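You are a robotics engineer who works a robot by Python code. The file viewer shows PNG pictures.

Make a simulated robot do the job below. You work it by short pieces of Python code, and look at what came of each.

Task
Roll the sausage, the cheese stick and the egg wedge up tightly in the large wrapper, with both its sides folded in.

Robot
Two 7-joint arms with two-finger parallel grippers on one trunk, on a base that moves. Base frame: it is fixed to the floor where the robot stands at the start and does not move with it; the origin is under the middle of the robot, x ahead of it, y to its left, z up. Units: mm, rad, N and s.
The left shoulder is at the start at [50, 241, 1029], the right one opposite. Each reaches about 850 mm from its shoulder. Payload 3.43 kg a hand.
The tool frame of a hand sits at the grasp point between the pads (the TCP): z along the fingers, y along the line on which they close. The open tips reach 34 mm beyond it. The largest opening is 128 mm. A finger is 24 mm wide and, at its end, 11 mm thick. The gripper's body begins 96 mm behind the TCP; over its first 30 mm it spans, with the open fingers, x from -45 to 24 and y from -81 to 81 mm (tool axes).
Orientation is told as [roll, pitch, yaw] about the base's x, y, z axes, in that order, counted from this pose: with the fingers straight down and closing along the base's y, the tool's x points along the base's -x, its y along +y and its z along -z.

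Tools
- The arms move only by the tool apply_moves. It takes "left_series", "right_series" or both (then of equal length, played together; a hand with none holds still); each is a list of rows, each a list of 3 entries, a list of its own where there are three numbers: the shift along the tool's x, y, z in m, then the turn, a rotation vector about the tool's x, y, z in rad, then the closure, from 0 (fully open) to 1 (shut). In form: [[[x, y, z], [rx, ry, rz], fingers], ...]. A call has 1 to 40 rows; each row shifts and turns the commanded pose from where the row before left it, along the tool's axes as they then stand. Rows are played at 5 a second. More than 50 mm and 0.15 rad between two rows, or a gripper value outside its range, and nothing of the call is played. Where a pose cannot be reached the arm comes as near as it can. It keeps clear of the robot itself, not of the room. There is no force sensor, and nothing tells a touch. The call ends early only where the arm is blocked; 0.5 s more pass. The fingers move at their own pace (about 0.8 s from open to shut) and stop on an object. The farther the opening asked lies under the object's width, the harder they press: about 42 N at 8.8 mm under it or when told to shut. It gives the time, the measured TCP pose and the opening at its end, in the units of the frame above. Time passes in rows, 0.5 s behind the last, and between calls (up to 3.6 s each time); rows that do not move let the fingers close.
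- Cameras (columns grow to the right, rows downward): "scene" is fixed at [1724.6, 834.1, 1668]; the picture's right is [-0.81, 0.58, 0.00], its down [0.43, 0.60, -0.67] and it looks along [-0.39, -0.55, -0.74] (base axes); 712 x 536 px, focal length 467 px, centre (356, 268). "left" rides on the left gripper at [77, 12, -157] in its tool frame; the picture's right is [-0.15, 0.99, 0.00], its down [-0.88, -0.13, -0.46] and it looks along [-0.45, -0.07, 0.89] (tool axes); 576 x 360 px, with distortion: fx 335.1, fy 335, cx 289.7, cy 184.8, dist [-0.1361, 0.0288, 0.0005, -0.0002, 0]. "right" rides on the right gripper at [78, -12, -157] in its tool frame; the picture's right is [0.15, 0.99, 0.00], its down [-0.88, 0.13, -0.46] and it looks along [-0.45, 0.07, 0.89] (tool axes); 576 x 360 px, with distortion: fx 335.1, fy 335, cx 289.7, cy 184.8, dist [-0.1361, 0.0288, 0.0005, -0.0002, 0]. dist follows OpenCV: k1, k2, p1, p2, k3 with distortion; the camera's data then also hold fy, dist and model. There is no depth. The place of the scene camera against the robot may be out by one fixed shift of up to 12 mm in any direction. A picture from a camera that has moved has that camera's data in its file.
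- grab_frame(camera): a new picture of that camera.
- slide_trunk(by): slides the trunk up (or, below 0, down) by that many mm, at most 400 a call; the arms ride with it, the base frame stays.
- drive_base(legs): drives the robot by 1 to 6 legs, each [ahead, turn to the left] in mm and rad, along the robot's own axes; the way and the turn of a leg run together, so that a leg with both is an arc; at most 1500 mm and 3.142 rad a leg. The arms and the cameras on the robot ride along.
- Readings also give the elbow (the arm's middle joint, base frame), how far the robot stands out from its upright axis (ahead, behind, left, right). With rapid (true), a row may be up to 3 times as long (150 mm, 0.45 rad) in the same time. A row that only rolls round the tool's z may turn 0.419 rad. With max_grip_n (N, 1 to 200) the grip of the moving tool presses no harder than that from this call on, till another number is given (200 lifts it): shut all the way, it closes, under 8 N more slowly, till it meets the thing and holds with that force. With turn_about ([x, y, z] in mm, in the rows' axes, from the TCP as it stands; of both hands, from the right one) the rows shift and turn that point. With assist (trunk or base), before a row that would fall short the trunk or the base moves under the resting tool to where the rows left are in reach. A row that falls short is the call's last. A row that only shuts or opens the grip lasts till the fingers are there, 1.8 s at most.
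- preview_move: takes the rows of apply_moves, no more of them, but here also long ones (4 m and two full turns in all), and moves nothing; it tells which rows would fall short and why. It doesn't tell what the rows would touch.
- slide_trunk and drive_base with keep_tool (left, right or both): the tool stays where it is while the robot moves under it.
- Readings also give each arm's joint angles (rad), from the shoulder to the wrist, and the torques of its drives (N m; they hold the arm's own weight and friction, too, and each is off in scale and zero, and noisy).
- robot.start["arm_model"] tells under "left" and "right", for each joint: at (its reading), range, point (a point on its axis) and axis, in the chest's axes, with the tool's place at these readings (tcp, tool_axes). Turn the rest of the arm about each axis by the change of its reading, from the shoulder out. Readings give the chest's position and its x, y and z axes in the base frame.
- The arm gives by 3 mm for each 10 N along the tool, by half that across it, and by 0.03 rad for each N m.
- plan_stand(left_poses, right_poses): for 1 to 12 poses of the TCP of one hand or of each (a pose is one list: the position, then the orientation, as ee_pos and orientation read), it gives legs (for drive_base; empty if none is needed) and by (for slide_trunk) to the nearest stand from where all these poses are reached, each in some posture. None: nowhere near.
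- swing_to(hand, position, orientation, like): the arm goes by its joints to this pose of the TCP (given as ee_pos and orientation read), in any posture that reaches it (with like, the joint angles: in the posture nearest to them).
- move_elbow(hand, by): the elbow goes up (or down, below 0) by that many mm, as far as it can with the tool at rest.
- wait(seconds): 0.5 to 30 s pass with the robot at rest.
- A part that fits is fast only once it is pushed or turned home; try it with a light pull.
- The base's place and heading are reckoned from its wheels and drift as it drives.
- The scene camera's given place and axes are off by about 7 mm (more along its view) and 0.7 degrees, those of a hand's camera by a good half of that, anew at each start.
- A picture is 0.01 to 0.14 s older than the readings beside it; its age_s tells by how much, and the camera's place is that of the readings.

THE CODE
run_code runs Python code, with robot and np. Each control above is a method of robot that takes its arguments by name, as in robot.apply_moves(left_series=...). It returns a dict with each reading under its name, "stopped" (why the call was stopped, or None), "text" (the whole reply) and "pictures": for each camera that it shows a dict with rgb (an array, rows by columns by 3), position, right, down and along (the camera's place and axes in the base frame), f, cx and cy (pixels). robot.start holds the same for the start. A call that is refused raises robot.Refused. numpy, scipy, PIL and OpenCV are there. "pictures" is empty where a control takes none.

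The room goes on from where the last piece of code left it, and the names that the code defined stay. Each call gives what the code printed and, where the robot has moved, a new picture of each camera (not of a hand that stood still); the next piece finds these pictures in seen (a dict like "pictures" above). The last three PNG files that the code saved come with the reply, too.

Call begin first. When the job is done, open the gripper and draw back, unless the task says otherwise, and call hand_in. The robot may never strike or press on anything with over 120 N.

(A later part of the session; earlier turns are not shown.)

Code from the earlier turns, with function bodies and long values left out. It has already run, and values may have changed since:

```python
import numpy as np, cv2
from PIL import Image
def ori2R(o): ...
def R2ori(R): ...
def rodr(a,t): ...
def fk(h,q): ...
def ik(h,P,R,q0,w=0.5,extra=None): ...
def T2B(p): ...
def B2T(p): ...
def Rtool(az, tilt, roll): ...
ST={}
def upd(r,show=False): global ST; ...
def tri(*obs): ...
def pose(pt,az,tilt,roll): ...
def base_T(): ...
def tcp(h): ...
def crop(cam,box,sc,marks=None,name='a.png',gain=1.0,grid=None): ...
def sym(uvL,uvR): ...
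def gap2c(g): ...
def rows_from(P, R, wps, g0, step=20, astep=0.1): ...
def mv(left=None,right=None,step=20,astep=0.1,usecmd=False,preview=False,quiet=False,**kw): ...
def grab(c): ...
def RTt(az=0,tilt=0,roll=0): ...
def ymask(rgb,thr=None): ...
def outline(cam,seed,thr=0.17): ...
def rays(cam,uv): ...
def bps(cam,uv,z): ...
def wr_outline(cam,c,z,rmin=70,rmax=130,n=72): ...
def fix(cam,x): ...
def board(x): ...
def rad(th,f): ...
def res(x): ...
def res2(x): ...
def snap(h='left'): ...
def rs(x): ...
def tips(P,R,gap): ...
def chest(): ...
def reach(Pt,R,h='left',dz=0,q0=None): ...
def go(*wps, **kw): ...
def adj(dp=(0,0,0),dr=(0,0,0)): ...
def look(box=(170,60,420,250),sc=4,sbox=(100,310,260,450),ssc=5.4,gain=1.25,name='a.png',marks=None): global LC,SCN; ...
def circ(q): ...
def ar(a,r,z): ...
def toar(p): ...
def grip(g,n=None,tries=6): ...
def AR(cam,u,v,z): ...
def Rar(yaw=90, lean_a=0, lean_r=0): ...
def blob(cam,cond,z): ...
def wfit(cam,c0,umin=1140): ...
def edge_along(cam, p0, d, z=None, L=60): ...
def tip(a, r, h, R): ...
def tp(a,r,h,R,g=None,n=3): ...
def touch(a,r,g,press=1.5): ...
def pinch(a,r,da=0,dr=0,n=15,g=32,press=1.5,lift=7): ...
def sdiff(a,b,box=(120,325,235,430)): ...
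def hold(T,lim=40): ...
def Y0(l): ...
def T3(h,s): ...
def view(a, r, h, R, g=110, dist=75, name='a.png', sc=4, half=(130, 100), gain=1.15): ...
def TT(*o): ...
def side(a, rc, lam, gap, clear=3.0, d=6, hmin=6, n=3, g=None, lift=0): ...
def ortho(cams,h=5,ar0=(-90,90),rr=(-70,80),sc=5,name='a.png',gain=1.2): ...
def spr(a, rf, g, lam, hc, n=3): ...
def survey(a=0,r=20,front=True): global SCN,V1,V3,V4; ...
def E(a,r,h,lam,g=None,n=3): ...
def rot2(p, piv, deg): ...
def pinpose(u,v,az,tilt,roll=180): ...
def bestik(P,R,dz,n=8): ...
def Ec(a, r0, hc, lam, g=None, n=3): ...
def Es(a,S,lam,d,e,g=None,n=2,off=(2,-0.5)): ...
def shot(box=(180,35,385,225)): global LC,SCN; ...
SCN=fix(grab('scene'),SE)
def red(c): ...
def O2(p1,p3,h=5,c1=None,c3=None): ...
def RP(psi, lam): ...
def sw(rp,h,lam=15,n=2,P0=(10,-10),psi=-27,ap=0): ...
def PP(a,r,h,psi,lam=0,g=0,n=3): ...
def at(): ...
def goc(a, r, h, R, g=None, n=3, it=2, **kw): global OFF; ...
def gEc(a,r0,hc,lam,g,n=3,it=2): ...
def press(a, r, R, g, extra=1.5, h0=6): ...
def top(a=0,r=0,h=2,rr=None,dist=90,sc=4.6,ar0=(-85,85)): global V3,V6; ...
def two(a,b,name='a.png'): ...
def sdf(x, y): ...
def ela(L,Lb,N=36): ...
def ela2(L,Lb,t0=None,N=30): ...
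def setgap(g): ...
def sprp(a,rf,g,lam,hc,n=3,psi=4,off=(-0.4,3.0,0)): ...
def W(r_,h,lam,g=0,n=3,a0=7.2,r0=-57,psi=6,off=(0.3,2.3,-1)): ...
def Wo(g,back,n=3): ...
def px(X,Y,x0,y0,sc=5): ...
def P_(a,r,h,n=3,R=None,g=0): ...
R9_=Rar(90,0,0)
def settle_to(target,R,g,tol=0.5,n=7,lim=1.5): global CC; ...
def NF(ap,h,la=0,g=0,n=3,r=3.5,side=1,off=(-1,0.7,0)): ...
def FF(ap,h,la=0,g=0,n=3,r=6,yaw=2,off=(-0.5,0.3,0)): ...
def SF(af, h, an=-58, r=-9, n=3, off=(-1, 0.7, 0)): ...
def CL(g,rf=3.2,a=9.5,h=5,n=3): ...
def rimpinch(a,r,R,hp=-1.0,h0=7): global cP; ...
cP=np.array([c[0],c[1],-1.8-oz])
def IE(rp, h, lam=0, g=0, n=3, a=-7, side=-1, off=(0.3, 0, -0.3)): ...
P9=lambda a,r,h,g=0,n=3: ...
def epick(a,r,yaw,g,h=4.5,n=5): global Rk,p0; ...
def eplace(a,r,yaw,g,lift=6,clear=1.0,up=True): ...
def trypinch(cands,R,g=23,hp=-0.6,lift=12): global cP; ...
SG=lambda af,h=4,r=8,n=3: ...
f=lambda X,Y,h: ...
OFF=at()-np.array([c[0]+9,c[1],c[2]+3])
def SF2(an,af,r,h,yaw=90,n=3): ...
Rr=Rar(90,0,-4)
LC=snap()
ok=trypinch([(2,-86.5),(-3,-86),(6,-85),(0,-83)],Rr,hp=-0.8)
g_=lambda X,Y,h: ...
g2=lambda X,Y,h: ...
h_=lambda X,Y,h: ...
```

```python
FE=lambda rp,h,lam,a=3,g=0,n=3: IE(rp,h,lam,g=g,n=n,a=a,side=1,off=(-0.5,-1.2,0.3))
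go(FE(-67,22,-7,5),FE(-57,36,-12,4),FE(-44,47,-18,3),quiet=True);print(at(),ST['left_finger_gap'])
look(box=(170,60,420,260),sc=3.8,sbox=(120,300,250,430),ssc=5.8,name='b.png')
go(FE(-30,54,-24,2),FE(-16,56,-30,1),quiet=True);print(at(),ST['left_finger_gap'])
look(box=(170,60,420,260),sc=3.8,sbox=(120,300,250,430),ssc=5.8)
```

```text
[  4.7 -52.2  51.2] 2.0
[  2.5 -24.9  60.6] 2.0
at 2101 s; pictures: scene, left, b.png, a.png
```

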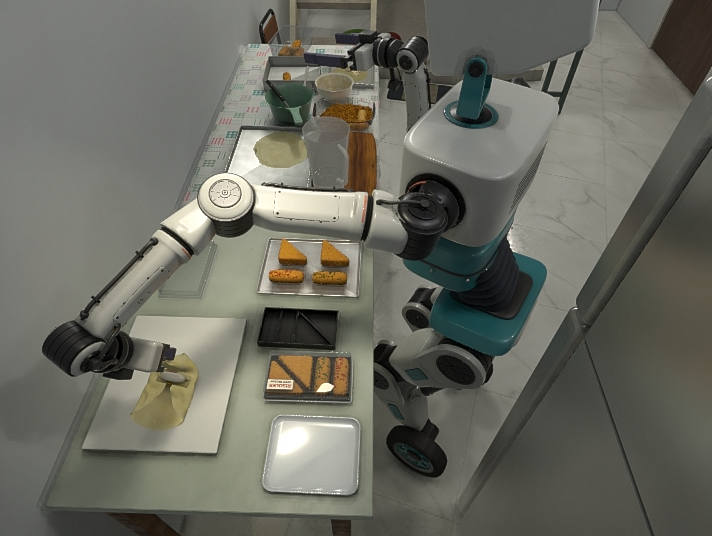

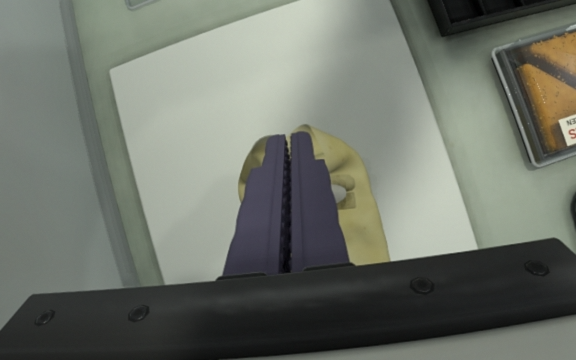

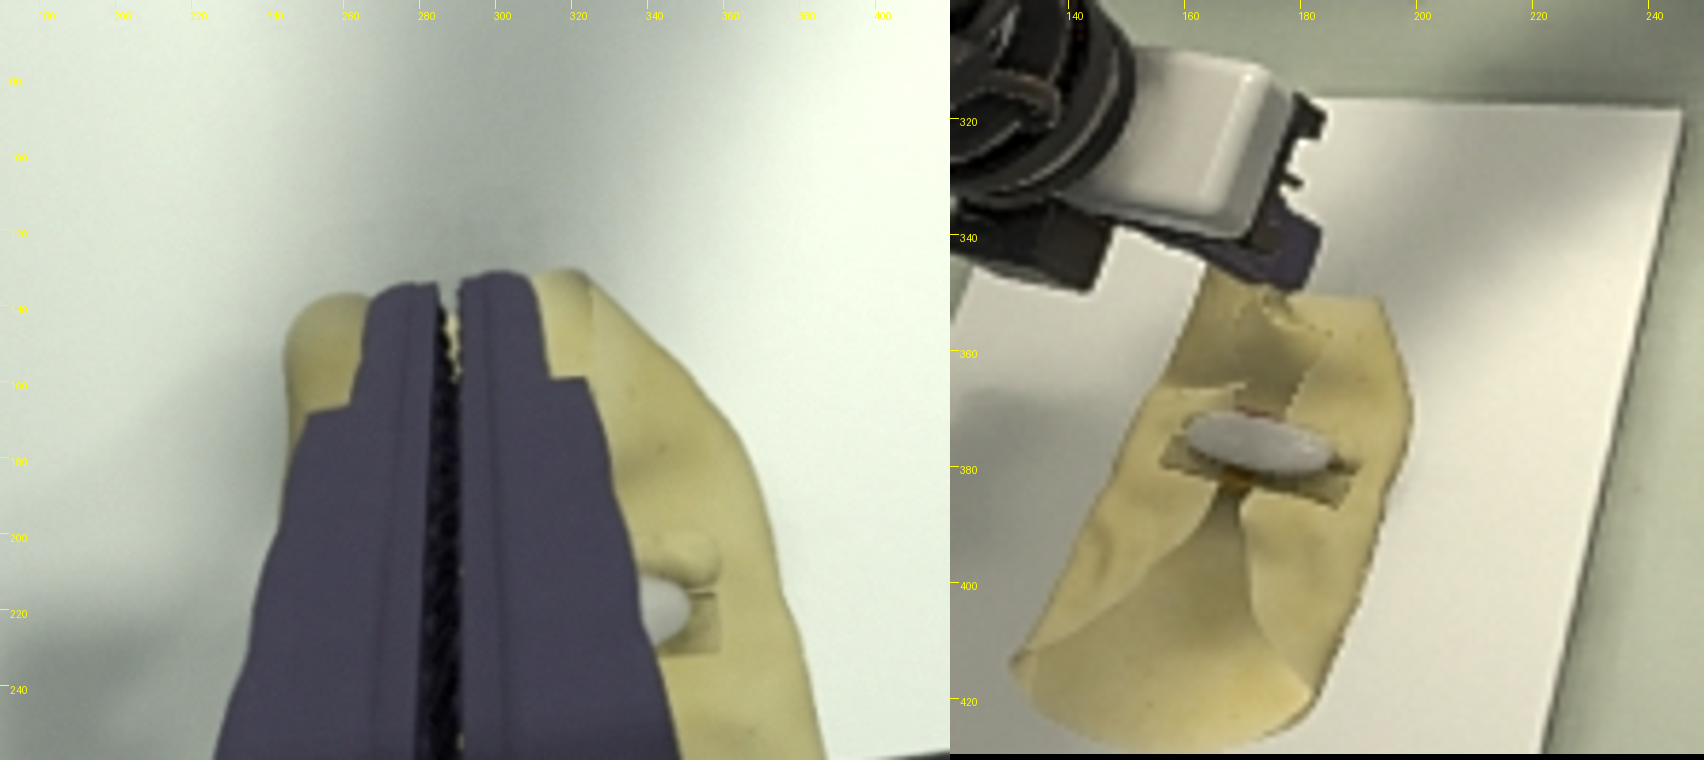

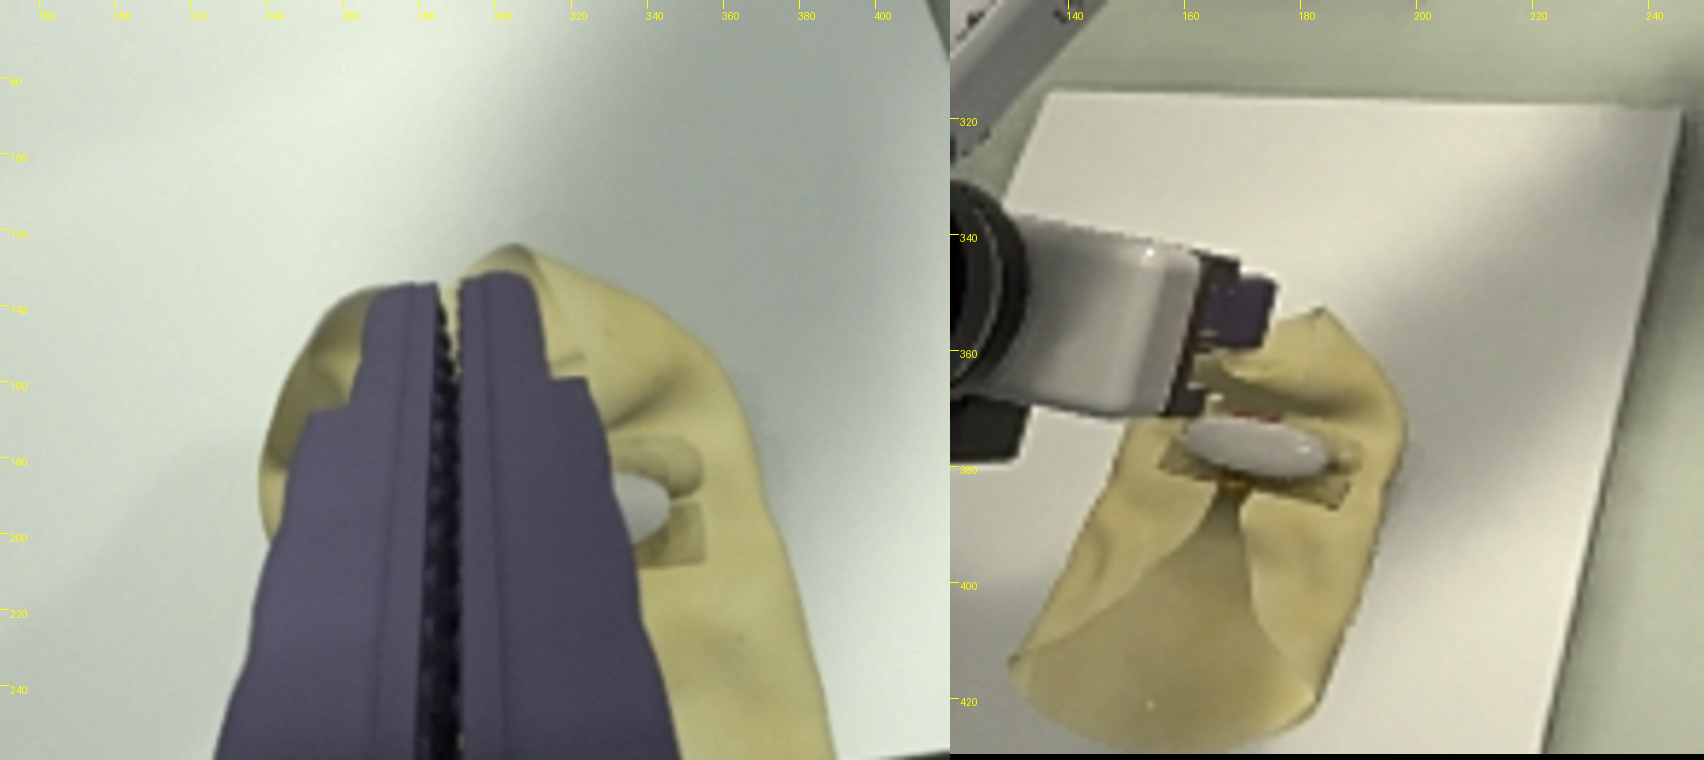

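```python
go(FE(-5,55,-35,0),FE(5,52,-40,-1),quiet=True);print(at(),ST['left_finger_gap'])
look(box=(190,70,420,250),sc=4.1,sbox=(120,320,230,430),ssc=6.8)
```

```text
[ 0.1 -2.1 58.8] 2.0
at 2103 s; pictures: scene, left, a.png
```

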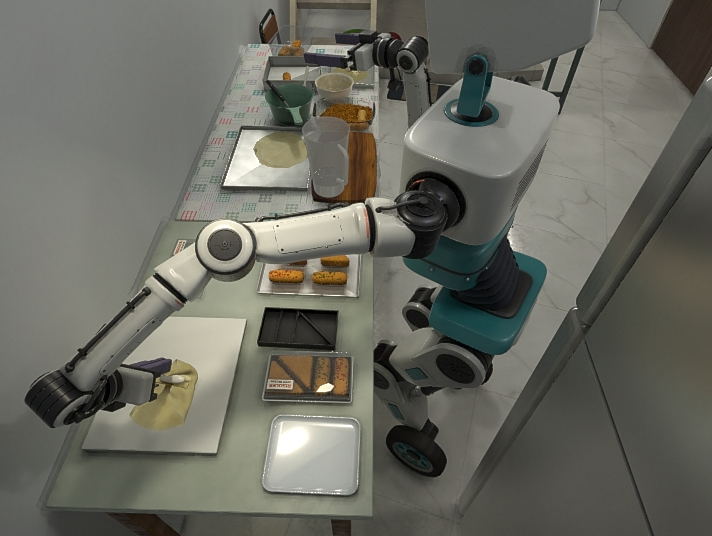

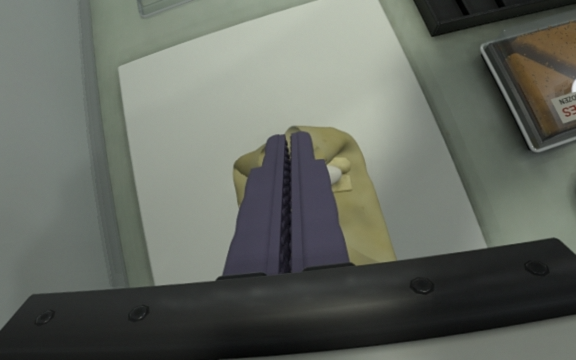

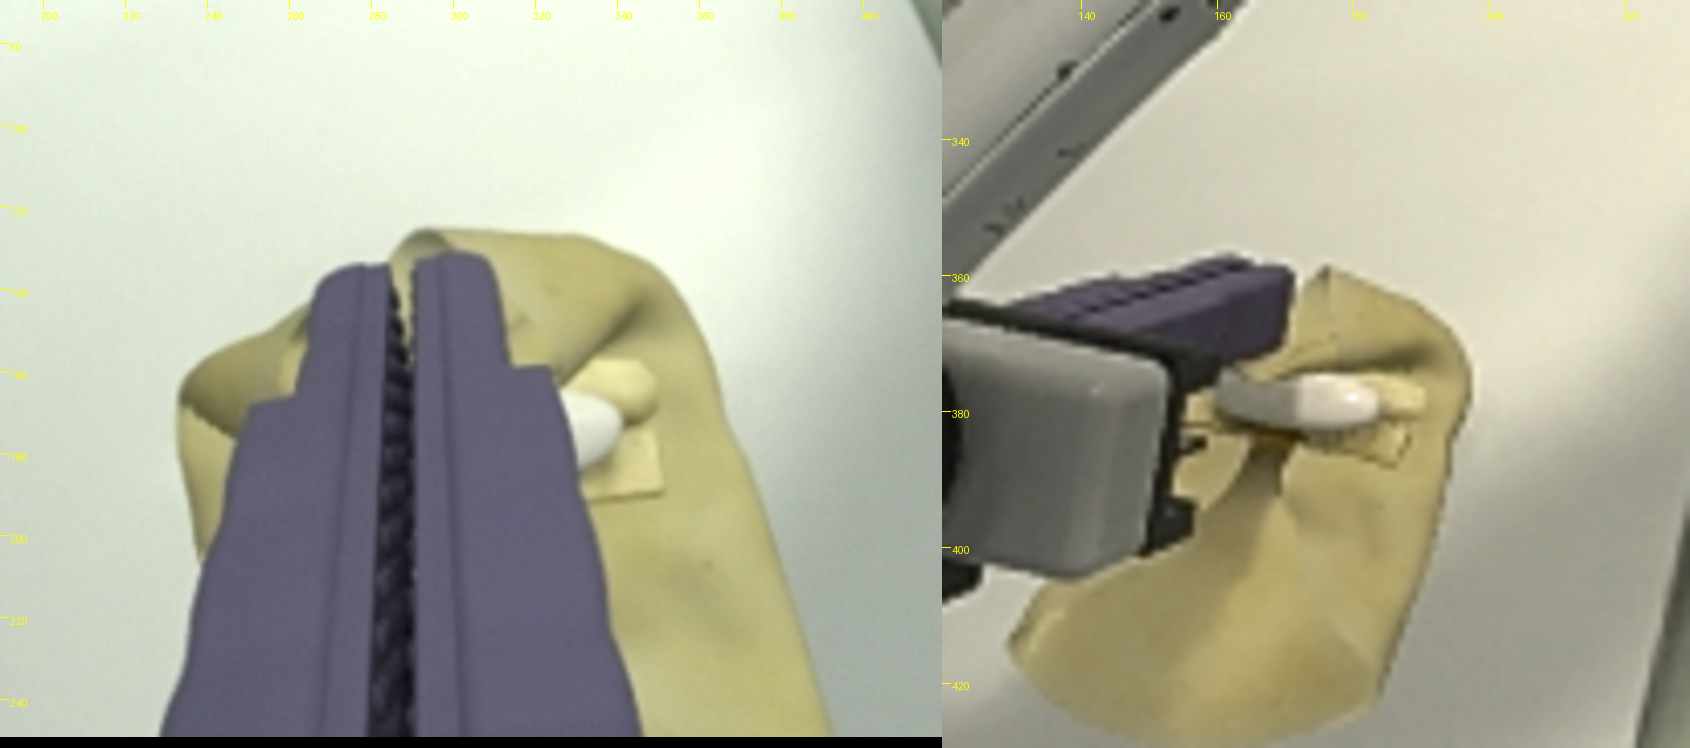

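```python
go(FE(12,47,-42,-2),FE(18,42,-42,-3),quiet=True);print(at(),ST['left_finger_gap'])
look(box=(190,70,420,250),sc=4.1,sbox=(120,320,230,430),ssc=6.8)
```

```text
[-2.   9.2 48.8] 2.0
at 2105 s; pictures: scene, left, a.png
```

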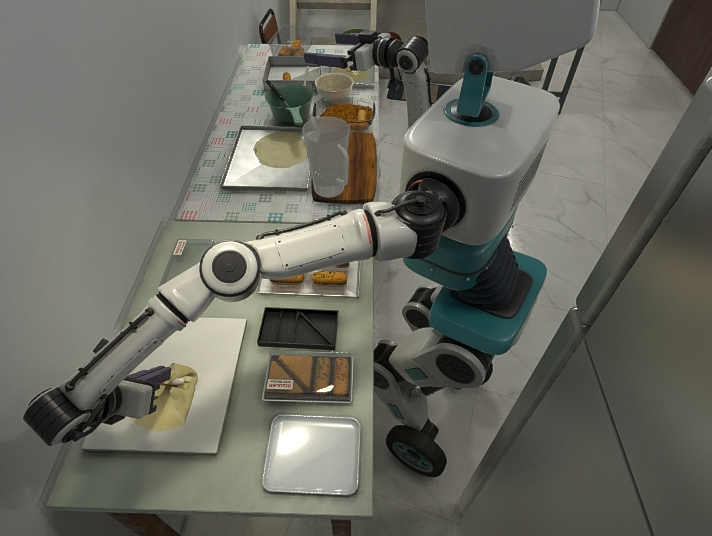

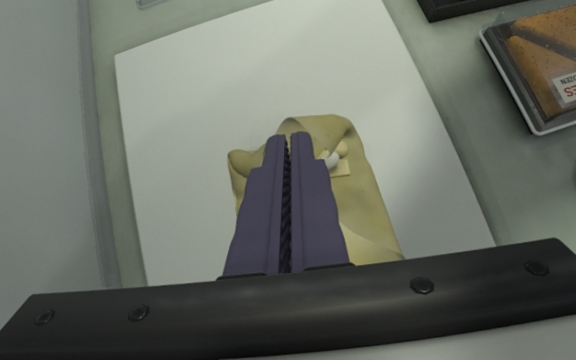

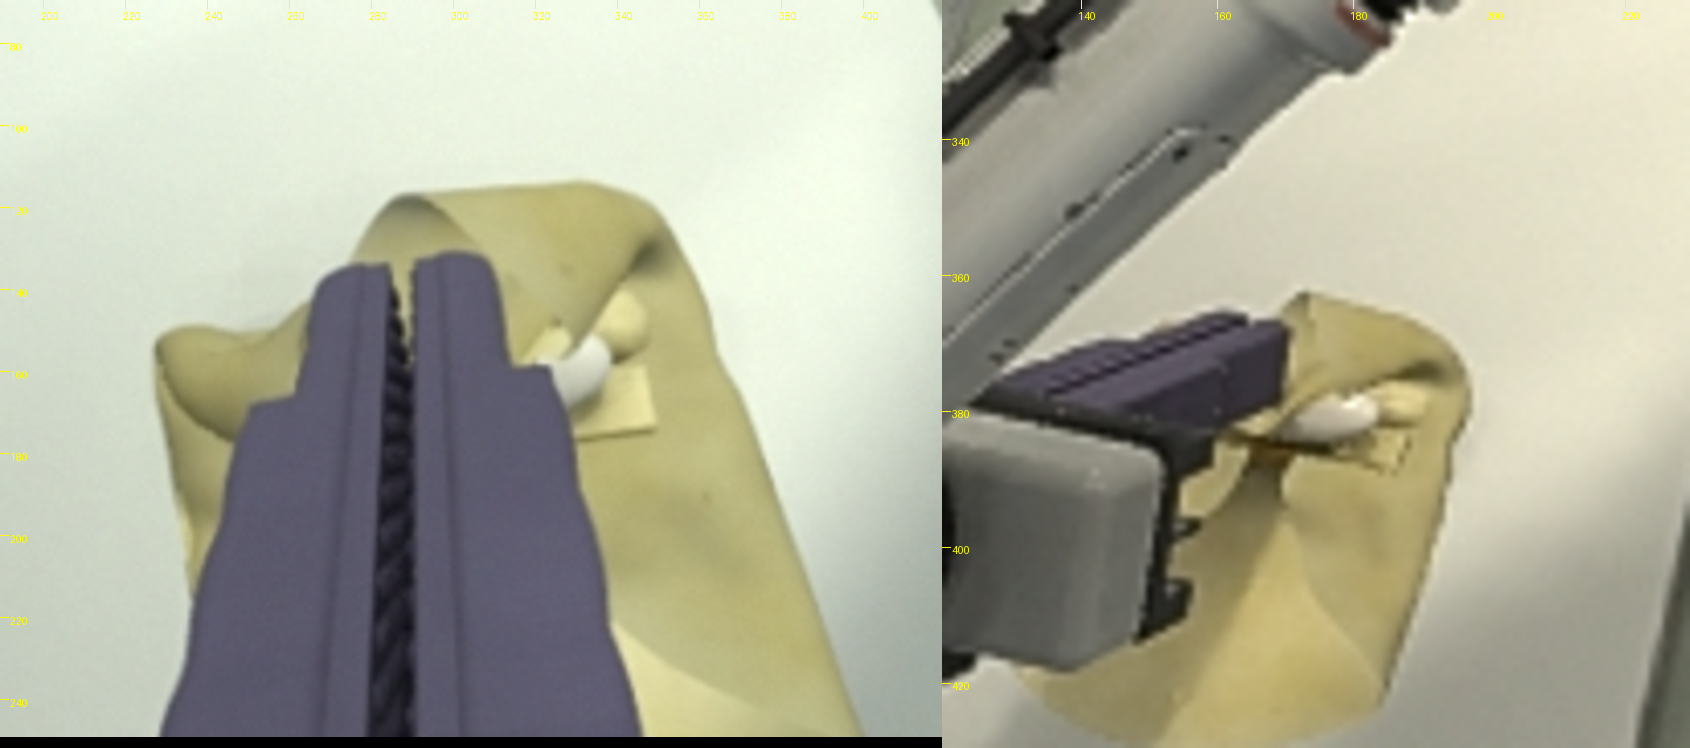

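```python
go(FE(24,37,-42,-4),quiet=True);print(at(),ST['left_finger_gap'])
look(box=(190,70,420,250),sc=4.1,sbox=(120,320,230,430),ssc=6.8)
```

```text
[-3.9 17.2 43.8] 2.0
at 2106 s; pictures: scene, left, a.png
```

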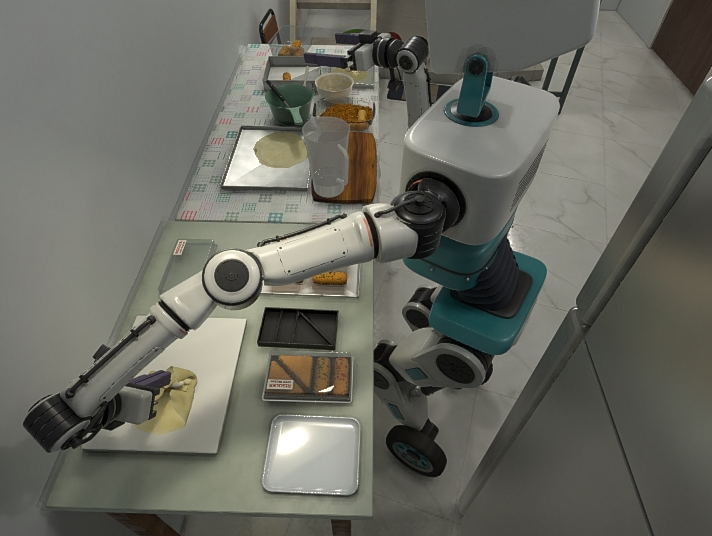

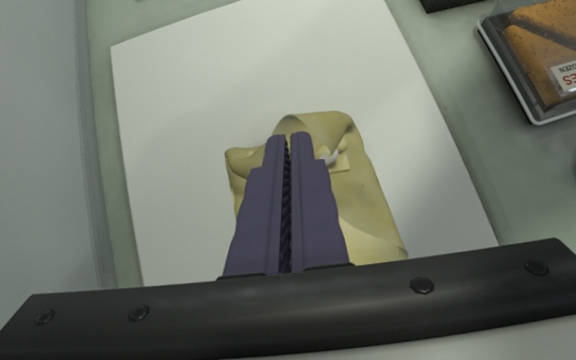

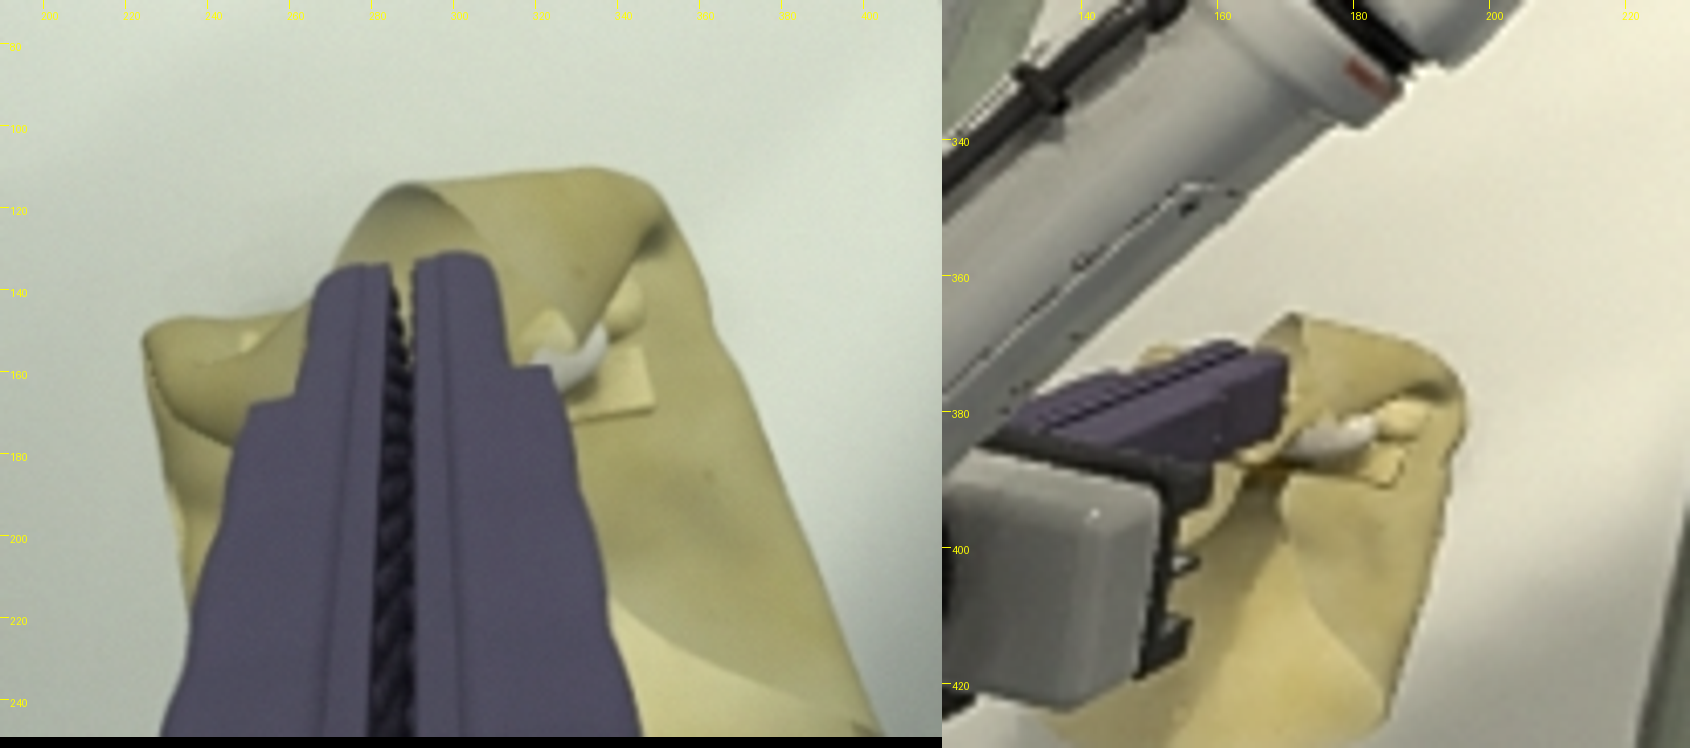

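```python
go(FE(24,36,-42,-4,g=7),FE(24,36,-42,-4,g=14),FE(24,36,-42,-4,g=22),FE(24,36,-42,-4,g=22,n=2),quiet=True,max_grip_n=200);print(at(),ST['left_finger_gap'])
look(box=(190,70,420,250),sc=4.1,sbox=(120,320,230,430),ssc=6.8)
```

```text
[-3.4 15.4 43.3] 22.3
at 2109 s; pictures: scene, left, a.png
```

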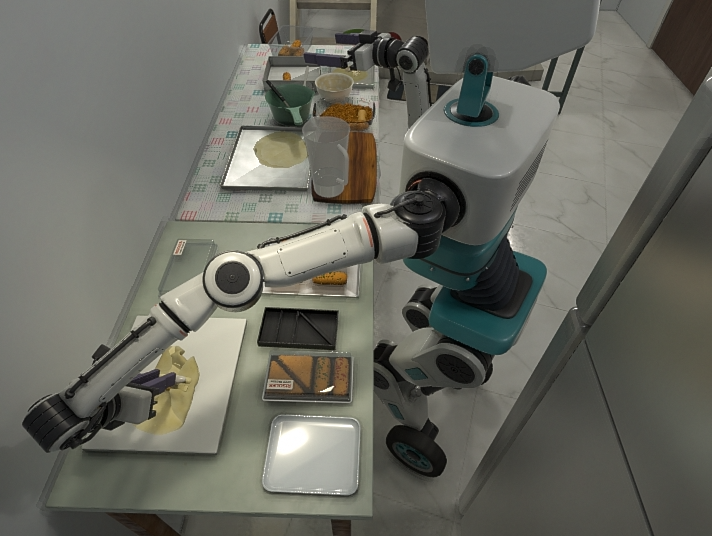

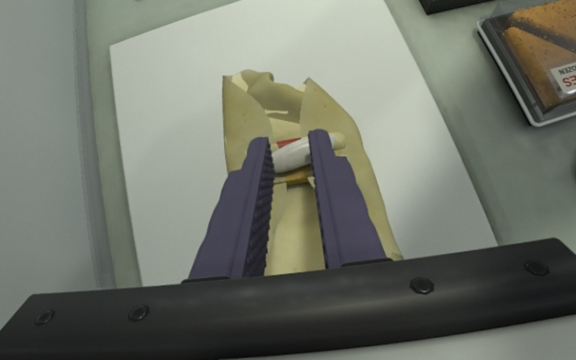

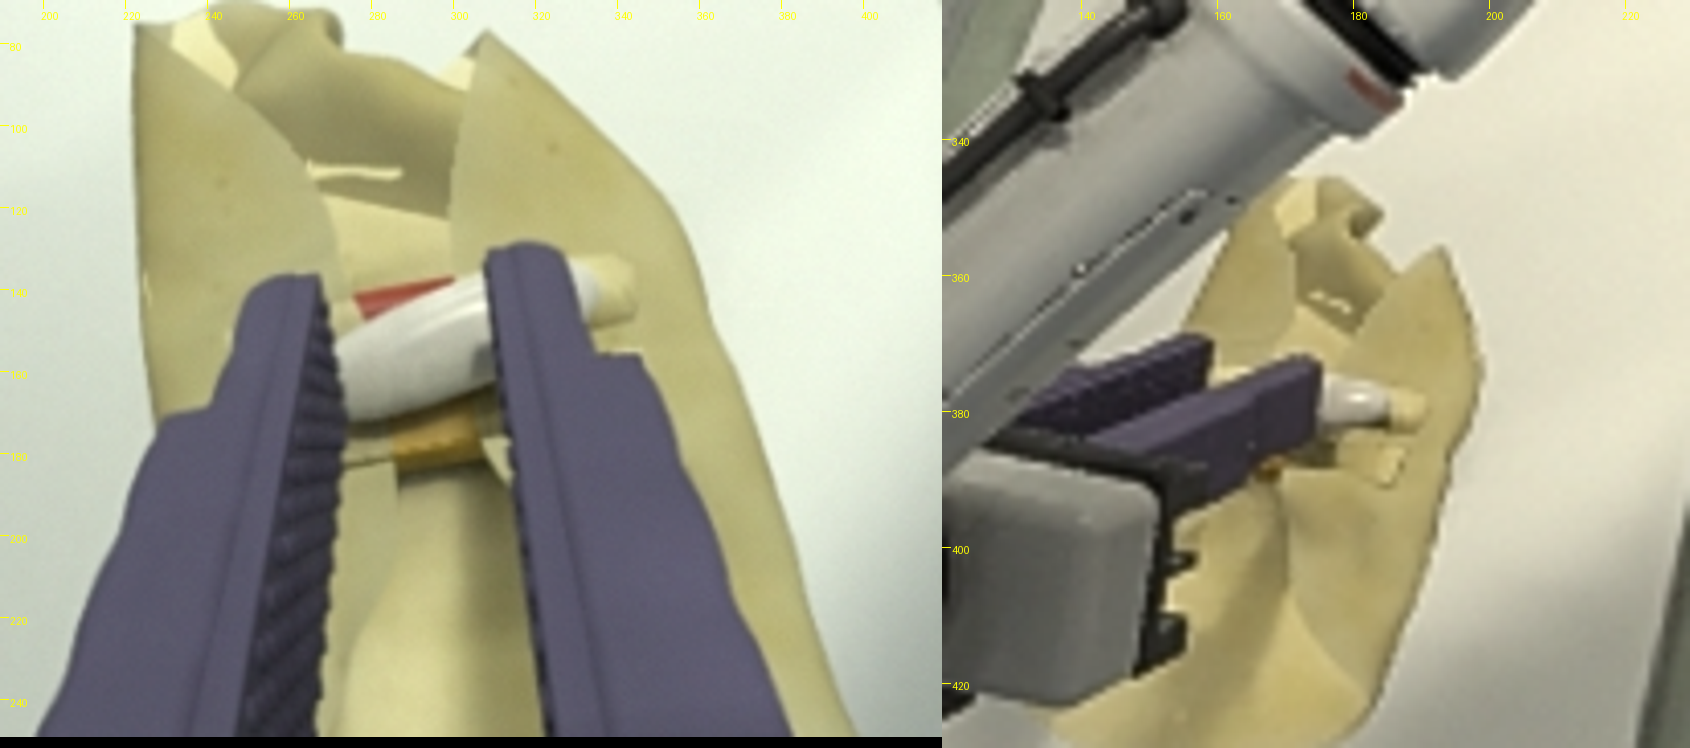

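```python
go(FE(36,55,-38,-4,g=30),FE(30,85,-15,-4,g=80,n=4),quiet=True)
go(tp(0,10,95,R9_,120,3),quiet=True)
top(-4,0,h=8,rr=(-105,112),sc=4.4,ar0=(-85,80),dist=100)
```

```text
at 2114 s; pictures: scene, left, a.png
```

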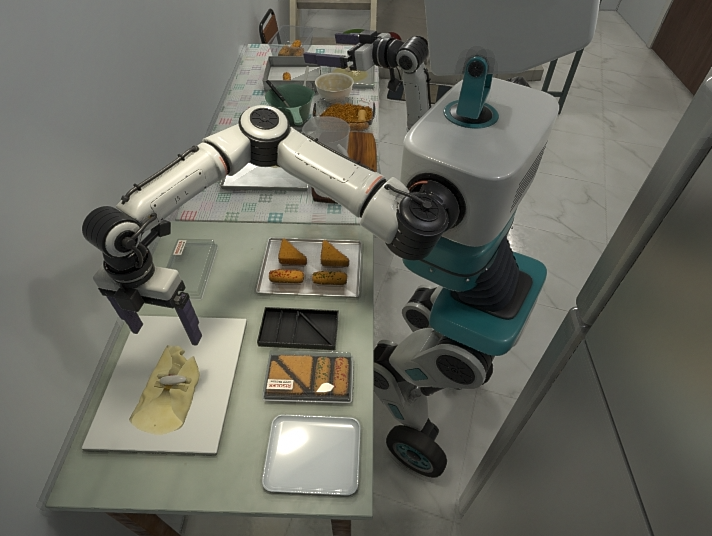

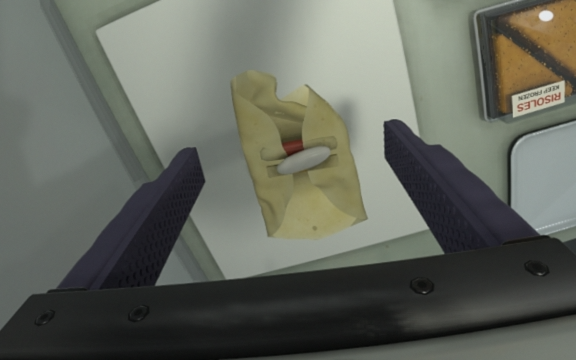

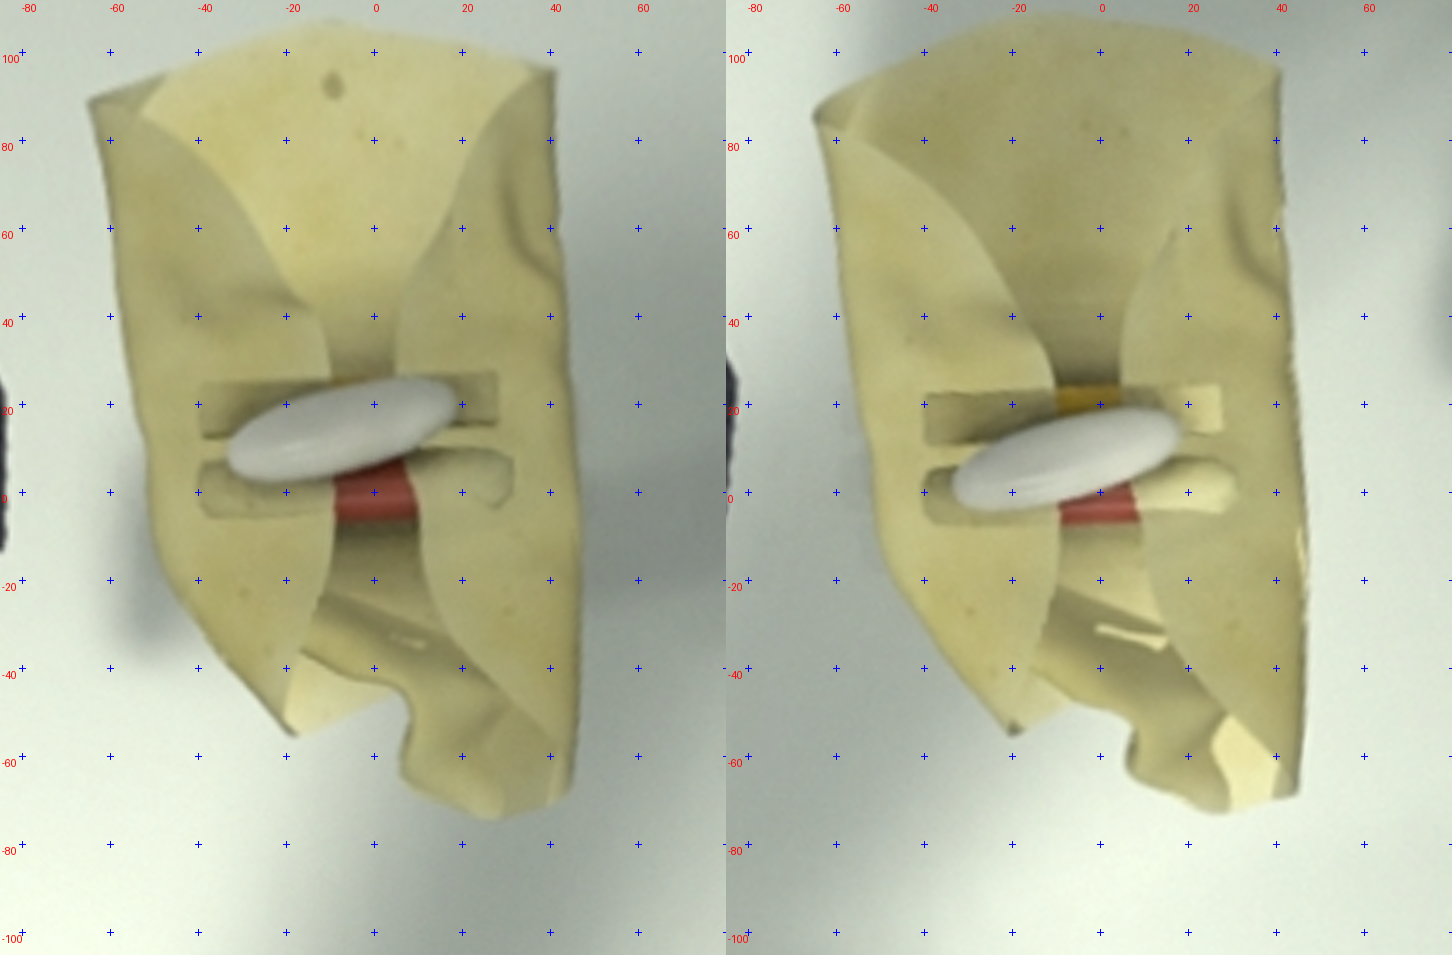

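```python
A0=view(8,-45,6,Rar(90,0,35),g=120,dist=60,name=None)
A1=view(8,-45,6,Rar(90,0,5),g=120,dist=50,name=None)
a_=crop(A0,(190,60,400,230),4.4,name=None,gain=1.15,grid=20);b_=crop(A1,(190,60,400,230),4.4,name=None,gain=1.15,grid=20)
I=Image.new('RGB',(a_.width*2,a_.height));I.paste(a_,(0,0));I.paste(b_,(a_.width,0));I.save('a.png')
```

```text
at 2118 s; pictures: scene, left, a.png
```

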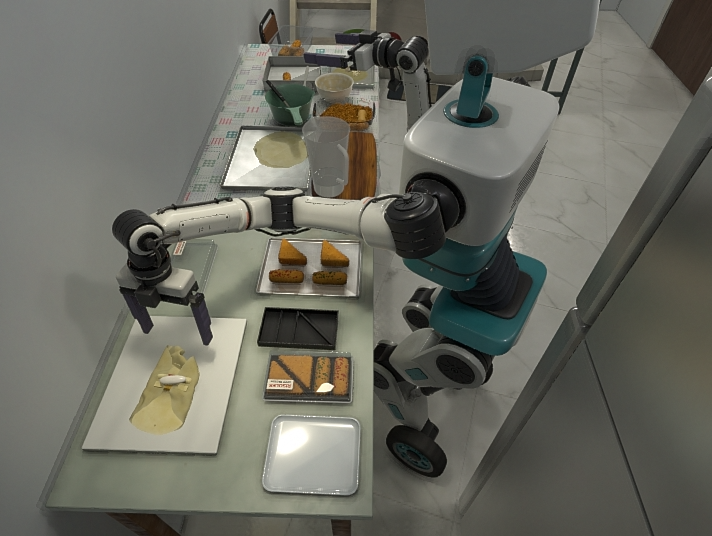

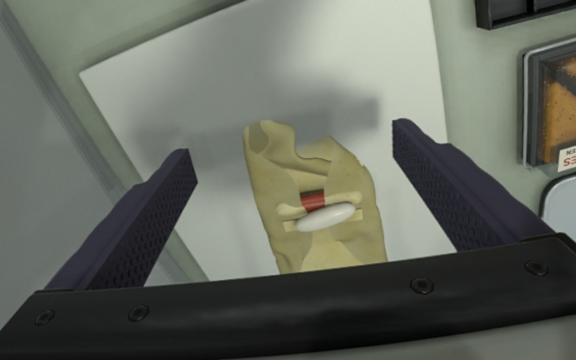

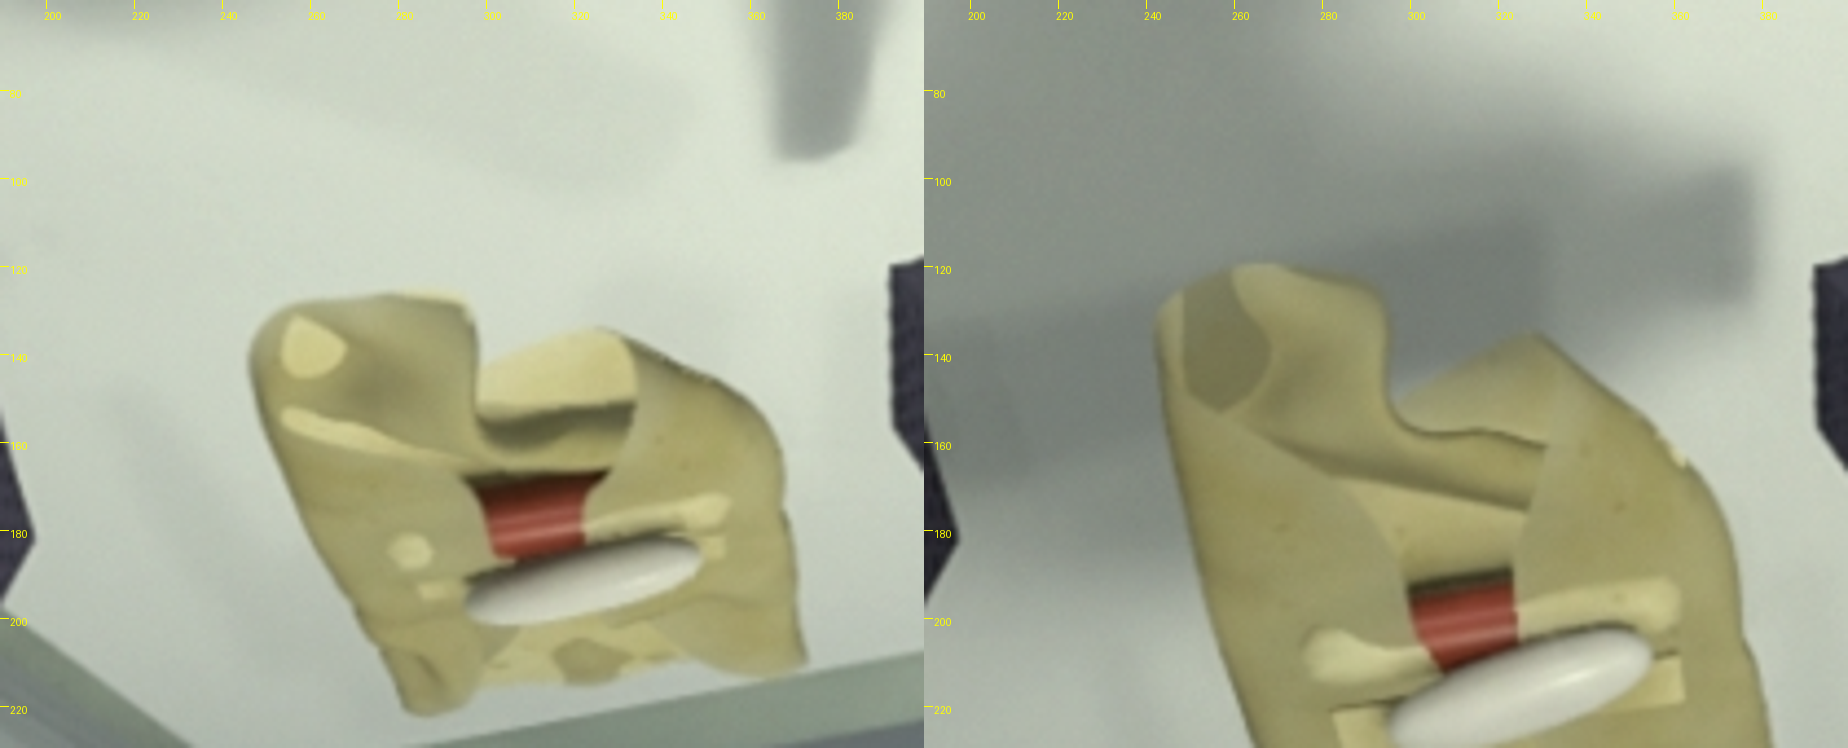

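```python
go(tp(12,-60,95,R9_,60,3),quiet=True)
go(tp(12,-62,95,Y0(0),40,3),quiet=True,astep=0.14)
setgap(34)
goc(14,-64,28,Y0(0),34,n=4,it=1)
look(box=(190,60,400,230),sbox=(130,310,240,420),ssc=6.2,name='b.png')
goc(14,-64,5,Y0(0),34,n=4,it=2)
c=at()-OFF
go(tp(c[0],c[1],c[2]-2,Y0(0),34,2),tp(c[0],c[1],c[2]-2,Y0(0),17,3),tp(c[0],c[1],c[2]-2,Y0(0),0,3),tp(c[0],c[1],c[2]-2,Y0(0),0,3),quiet=True,max_grip_n=15);print(at(),ST['left_finger_gap'])
go(tp(c[0]-2,c[1]-3,c[2]+16,Y0(0),0,4),quiet=True);print(at(),ST['left_finger_gap'])
look(box=(190,60,400,230),sbox=(130,310,240,420),ssc=6.2)
```

```text
gap set 34.0
at [ 16.8 -63.5  30. ] off [ 0.8 -3.   2.1] gap 34.0
at [ 14.6 -63.2   5.2] off [ 1.  -3.   1.6] gap 34.0
[ 15.1 -63.2   3. ] 2.4
[ 11.9 -67.2  21.4] 2.4
at 2131 s; pictures: scene, left, b.png, a.png
```

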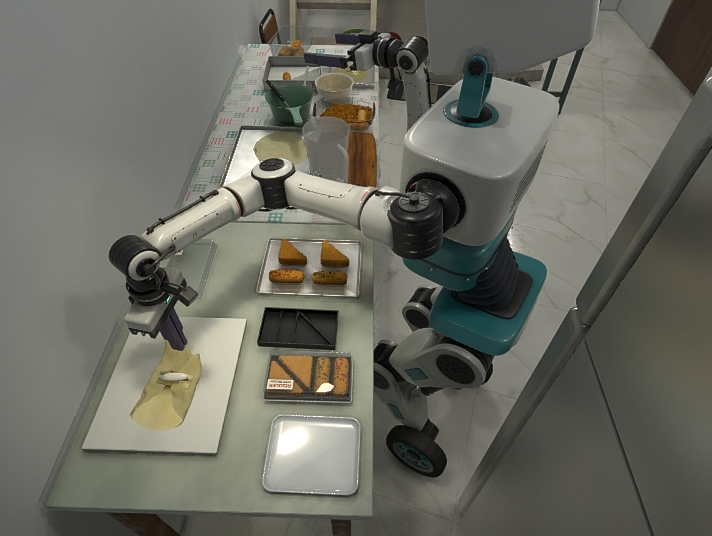

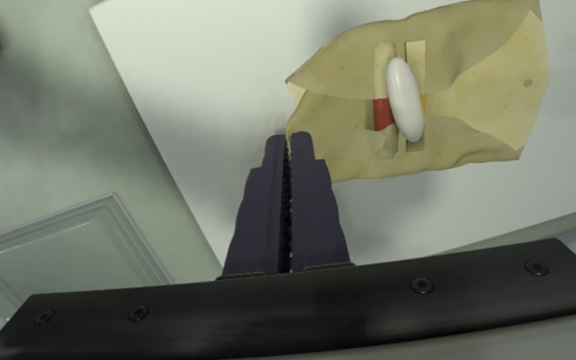

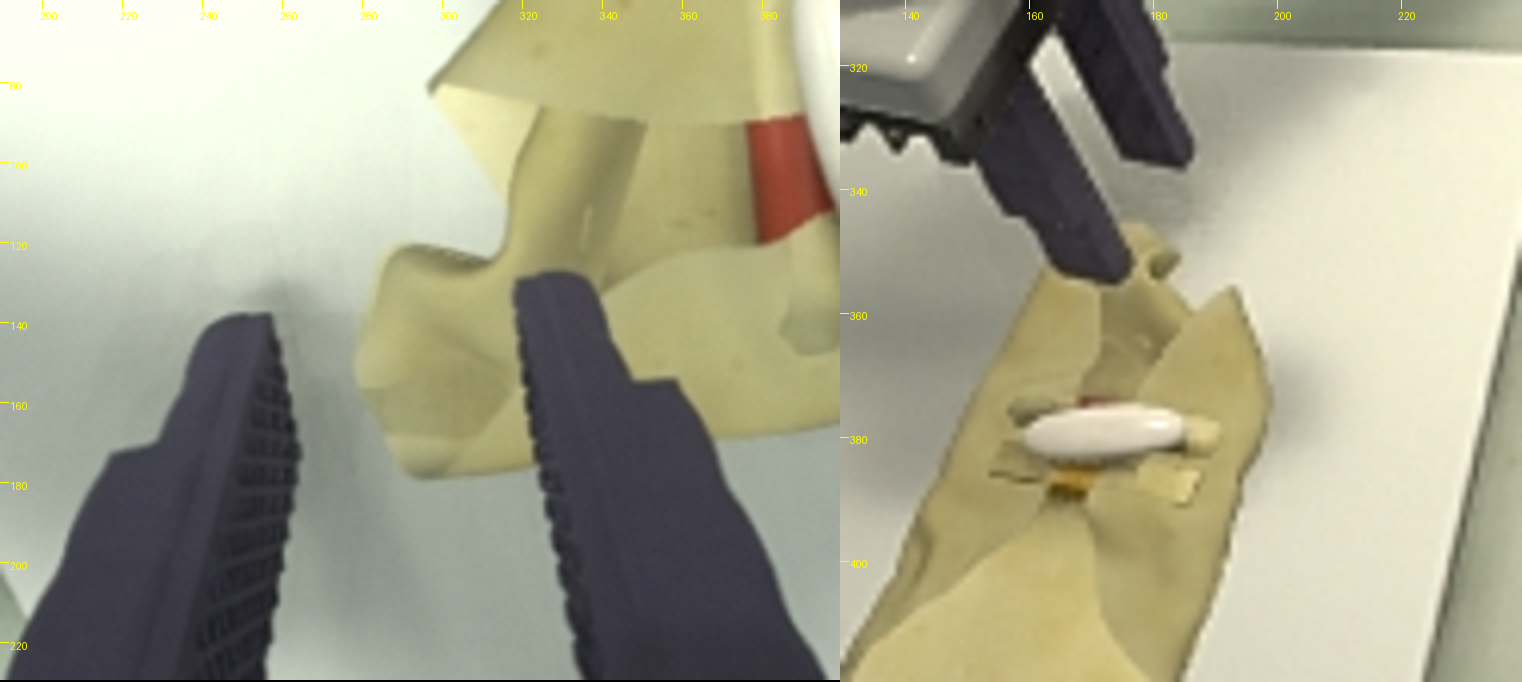

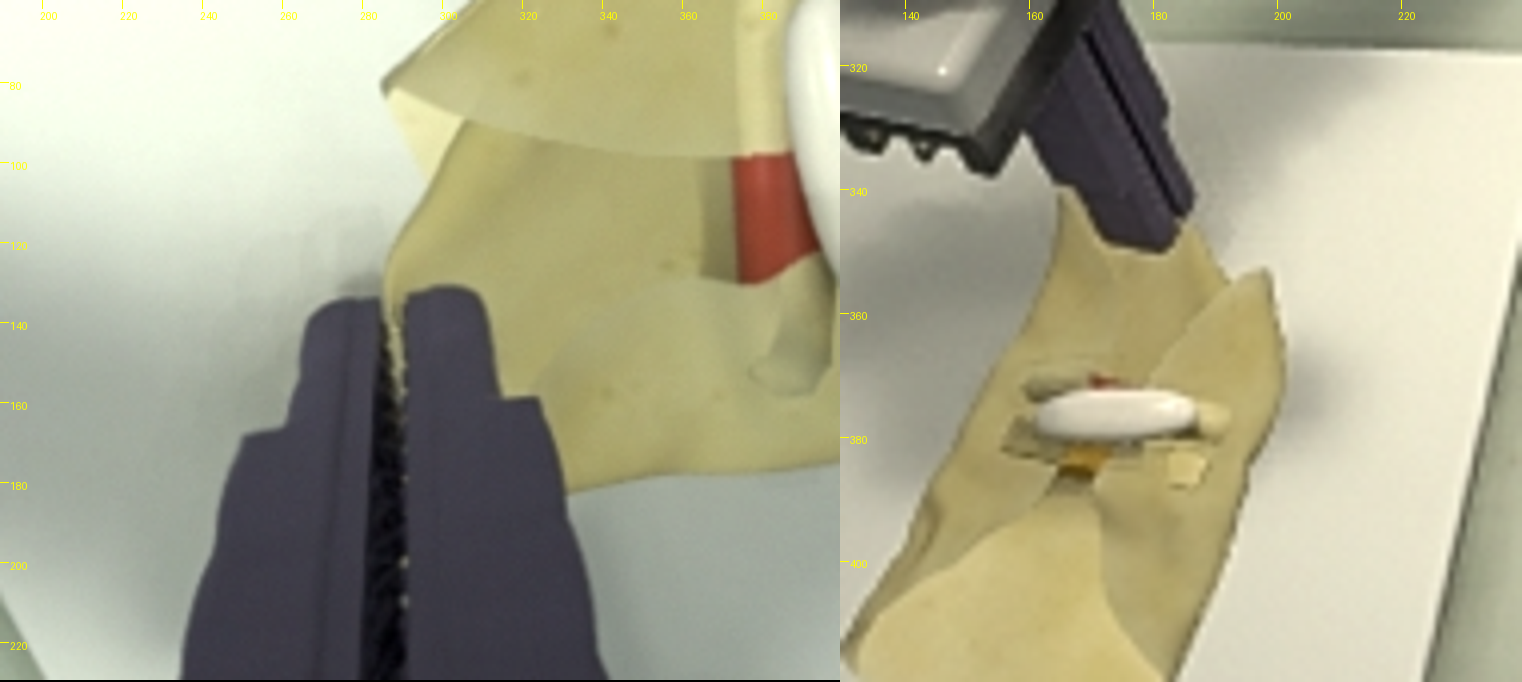

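```python
go(tp(c[0]-3,c[1]+3,c[2]+28,Y0(0),0,3),quiet=True)
look(box=(190,60,400,230),sbox=(130,310,240,420),ssc=6.2,name='b.png')
go(tp(c[0]-3,c[1]+1,c[2]+28,Y0(0),25,2),tp(c[0]-3,c[1]-8,c[2]+40,Y0(0),40,3),tp(c[0]-3,c[1]-8,c[2]+55,Y0(0),60,3),quiet=True,max_grip_n=200)
go(tp(5,-50,65,Y0(0),90,3),quiet=True)
look(box=(190,20,460,220),sc=3.6,sbox=(130,310,240,420),ssc=6.2)
```

```text
at 2135 s; pictures: scene, left, b.png, a.png
```

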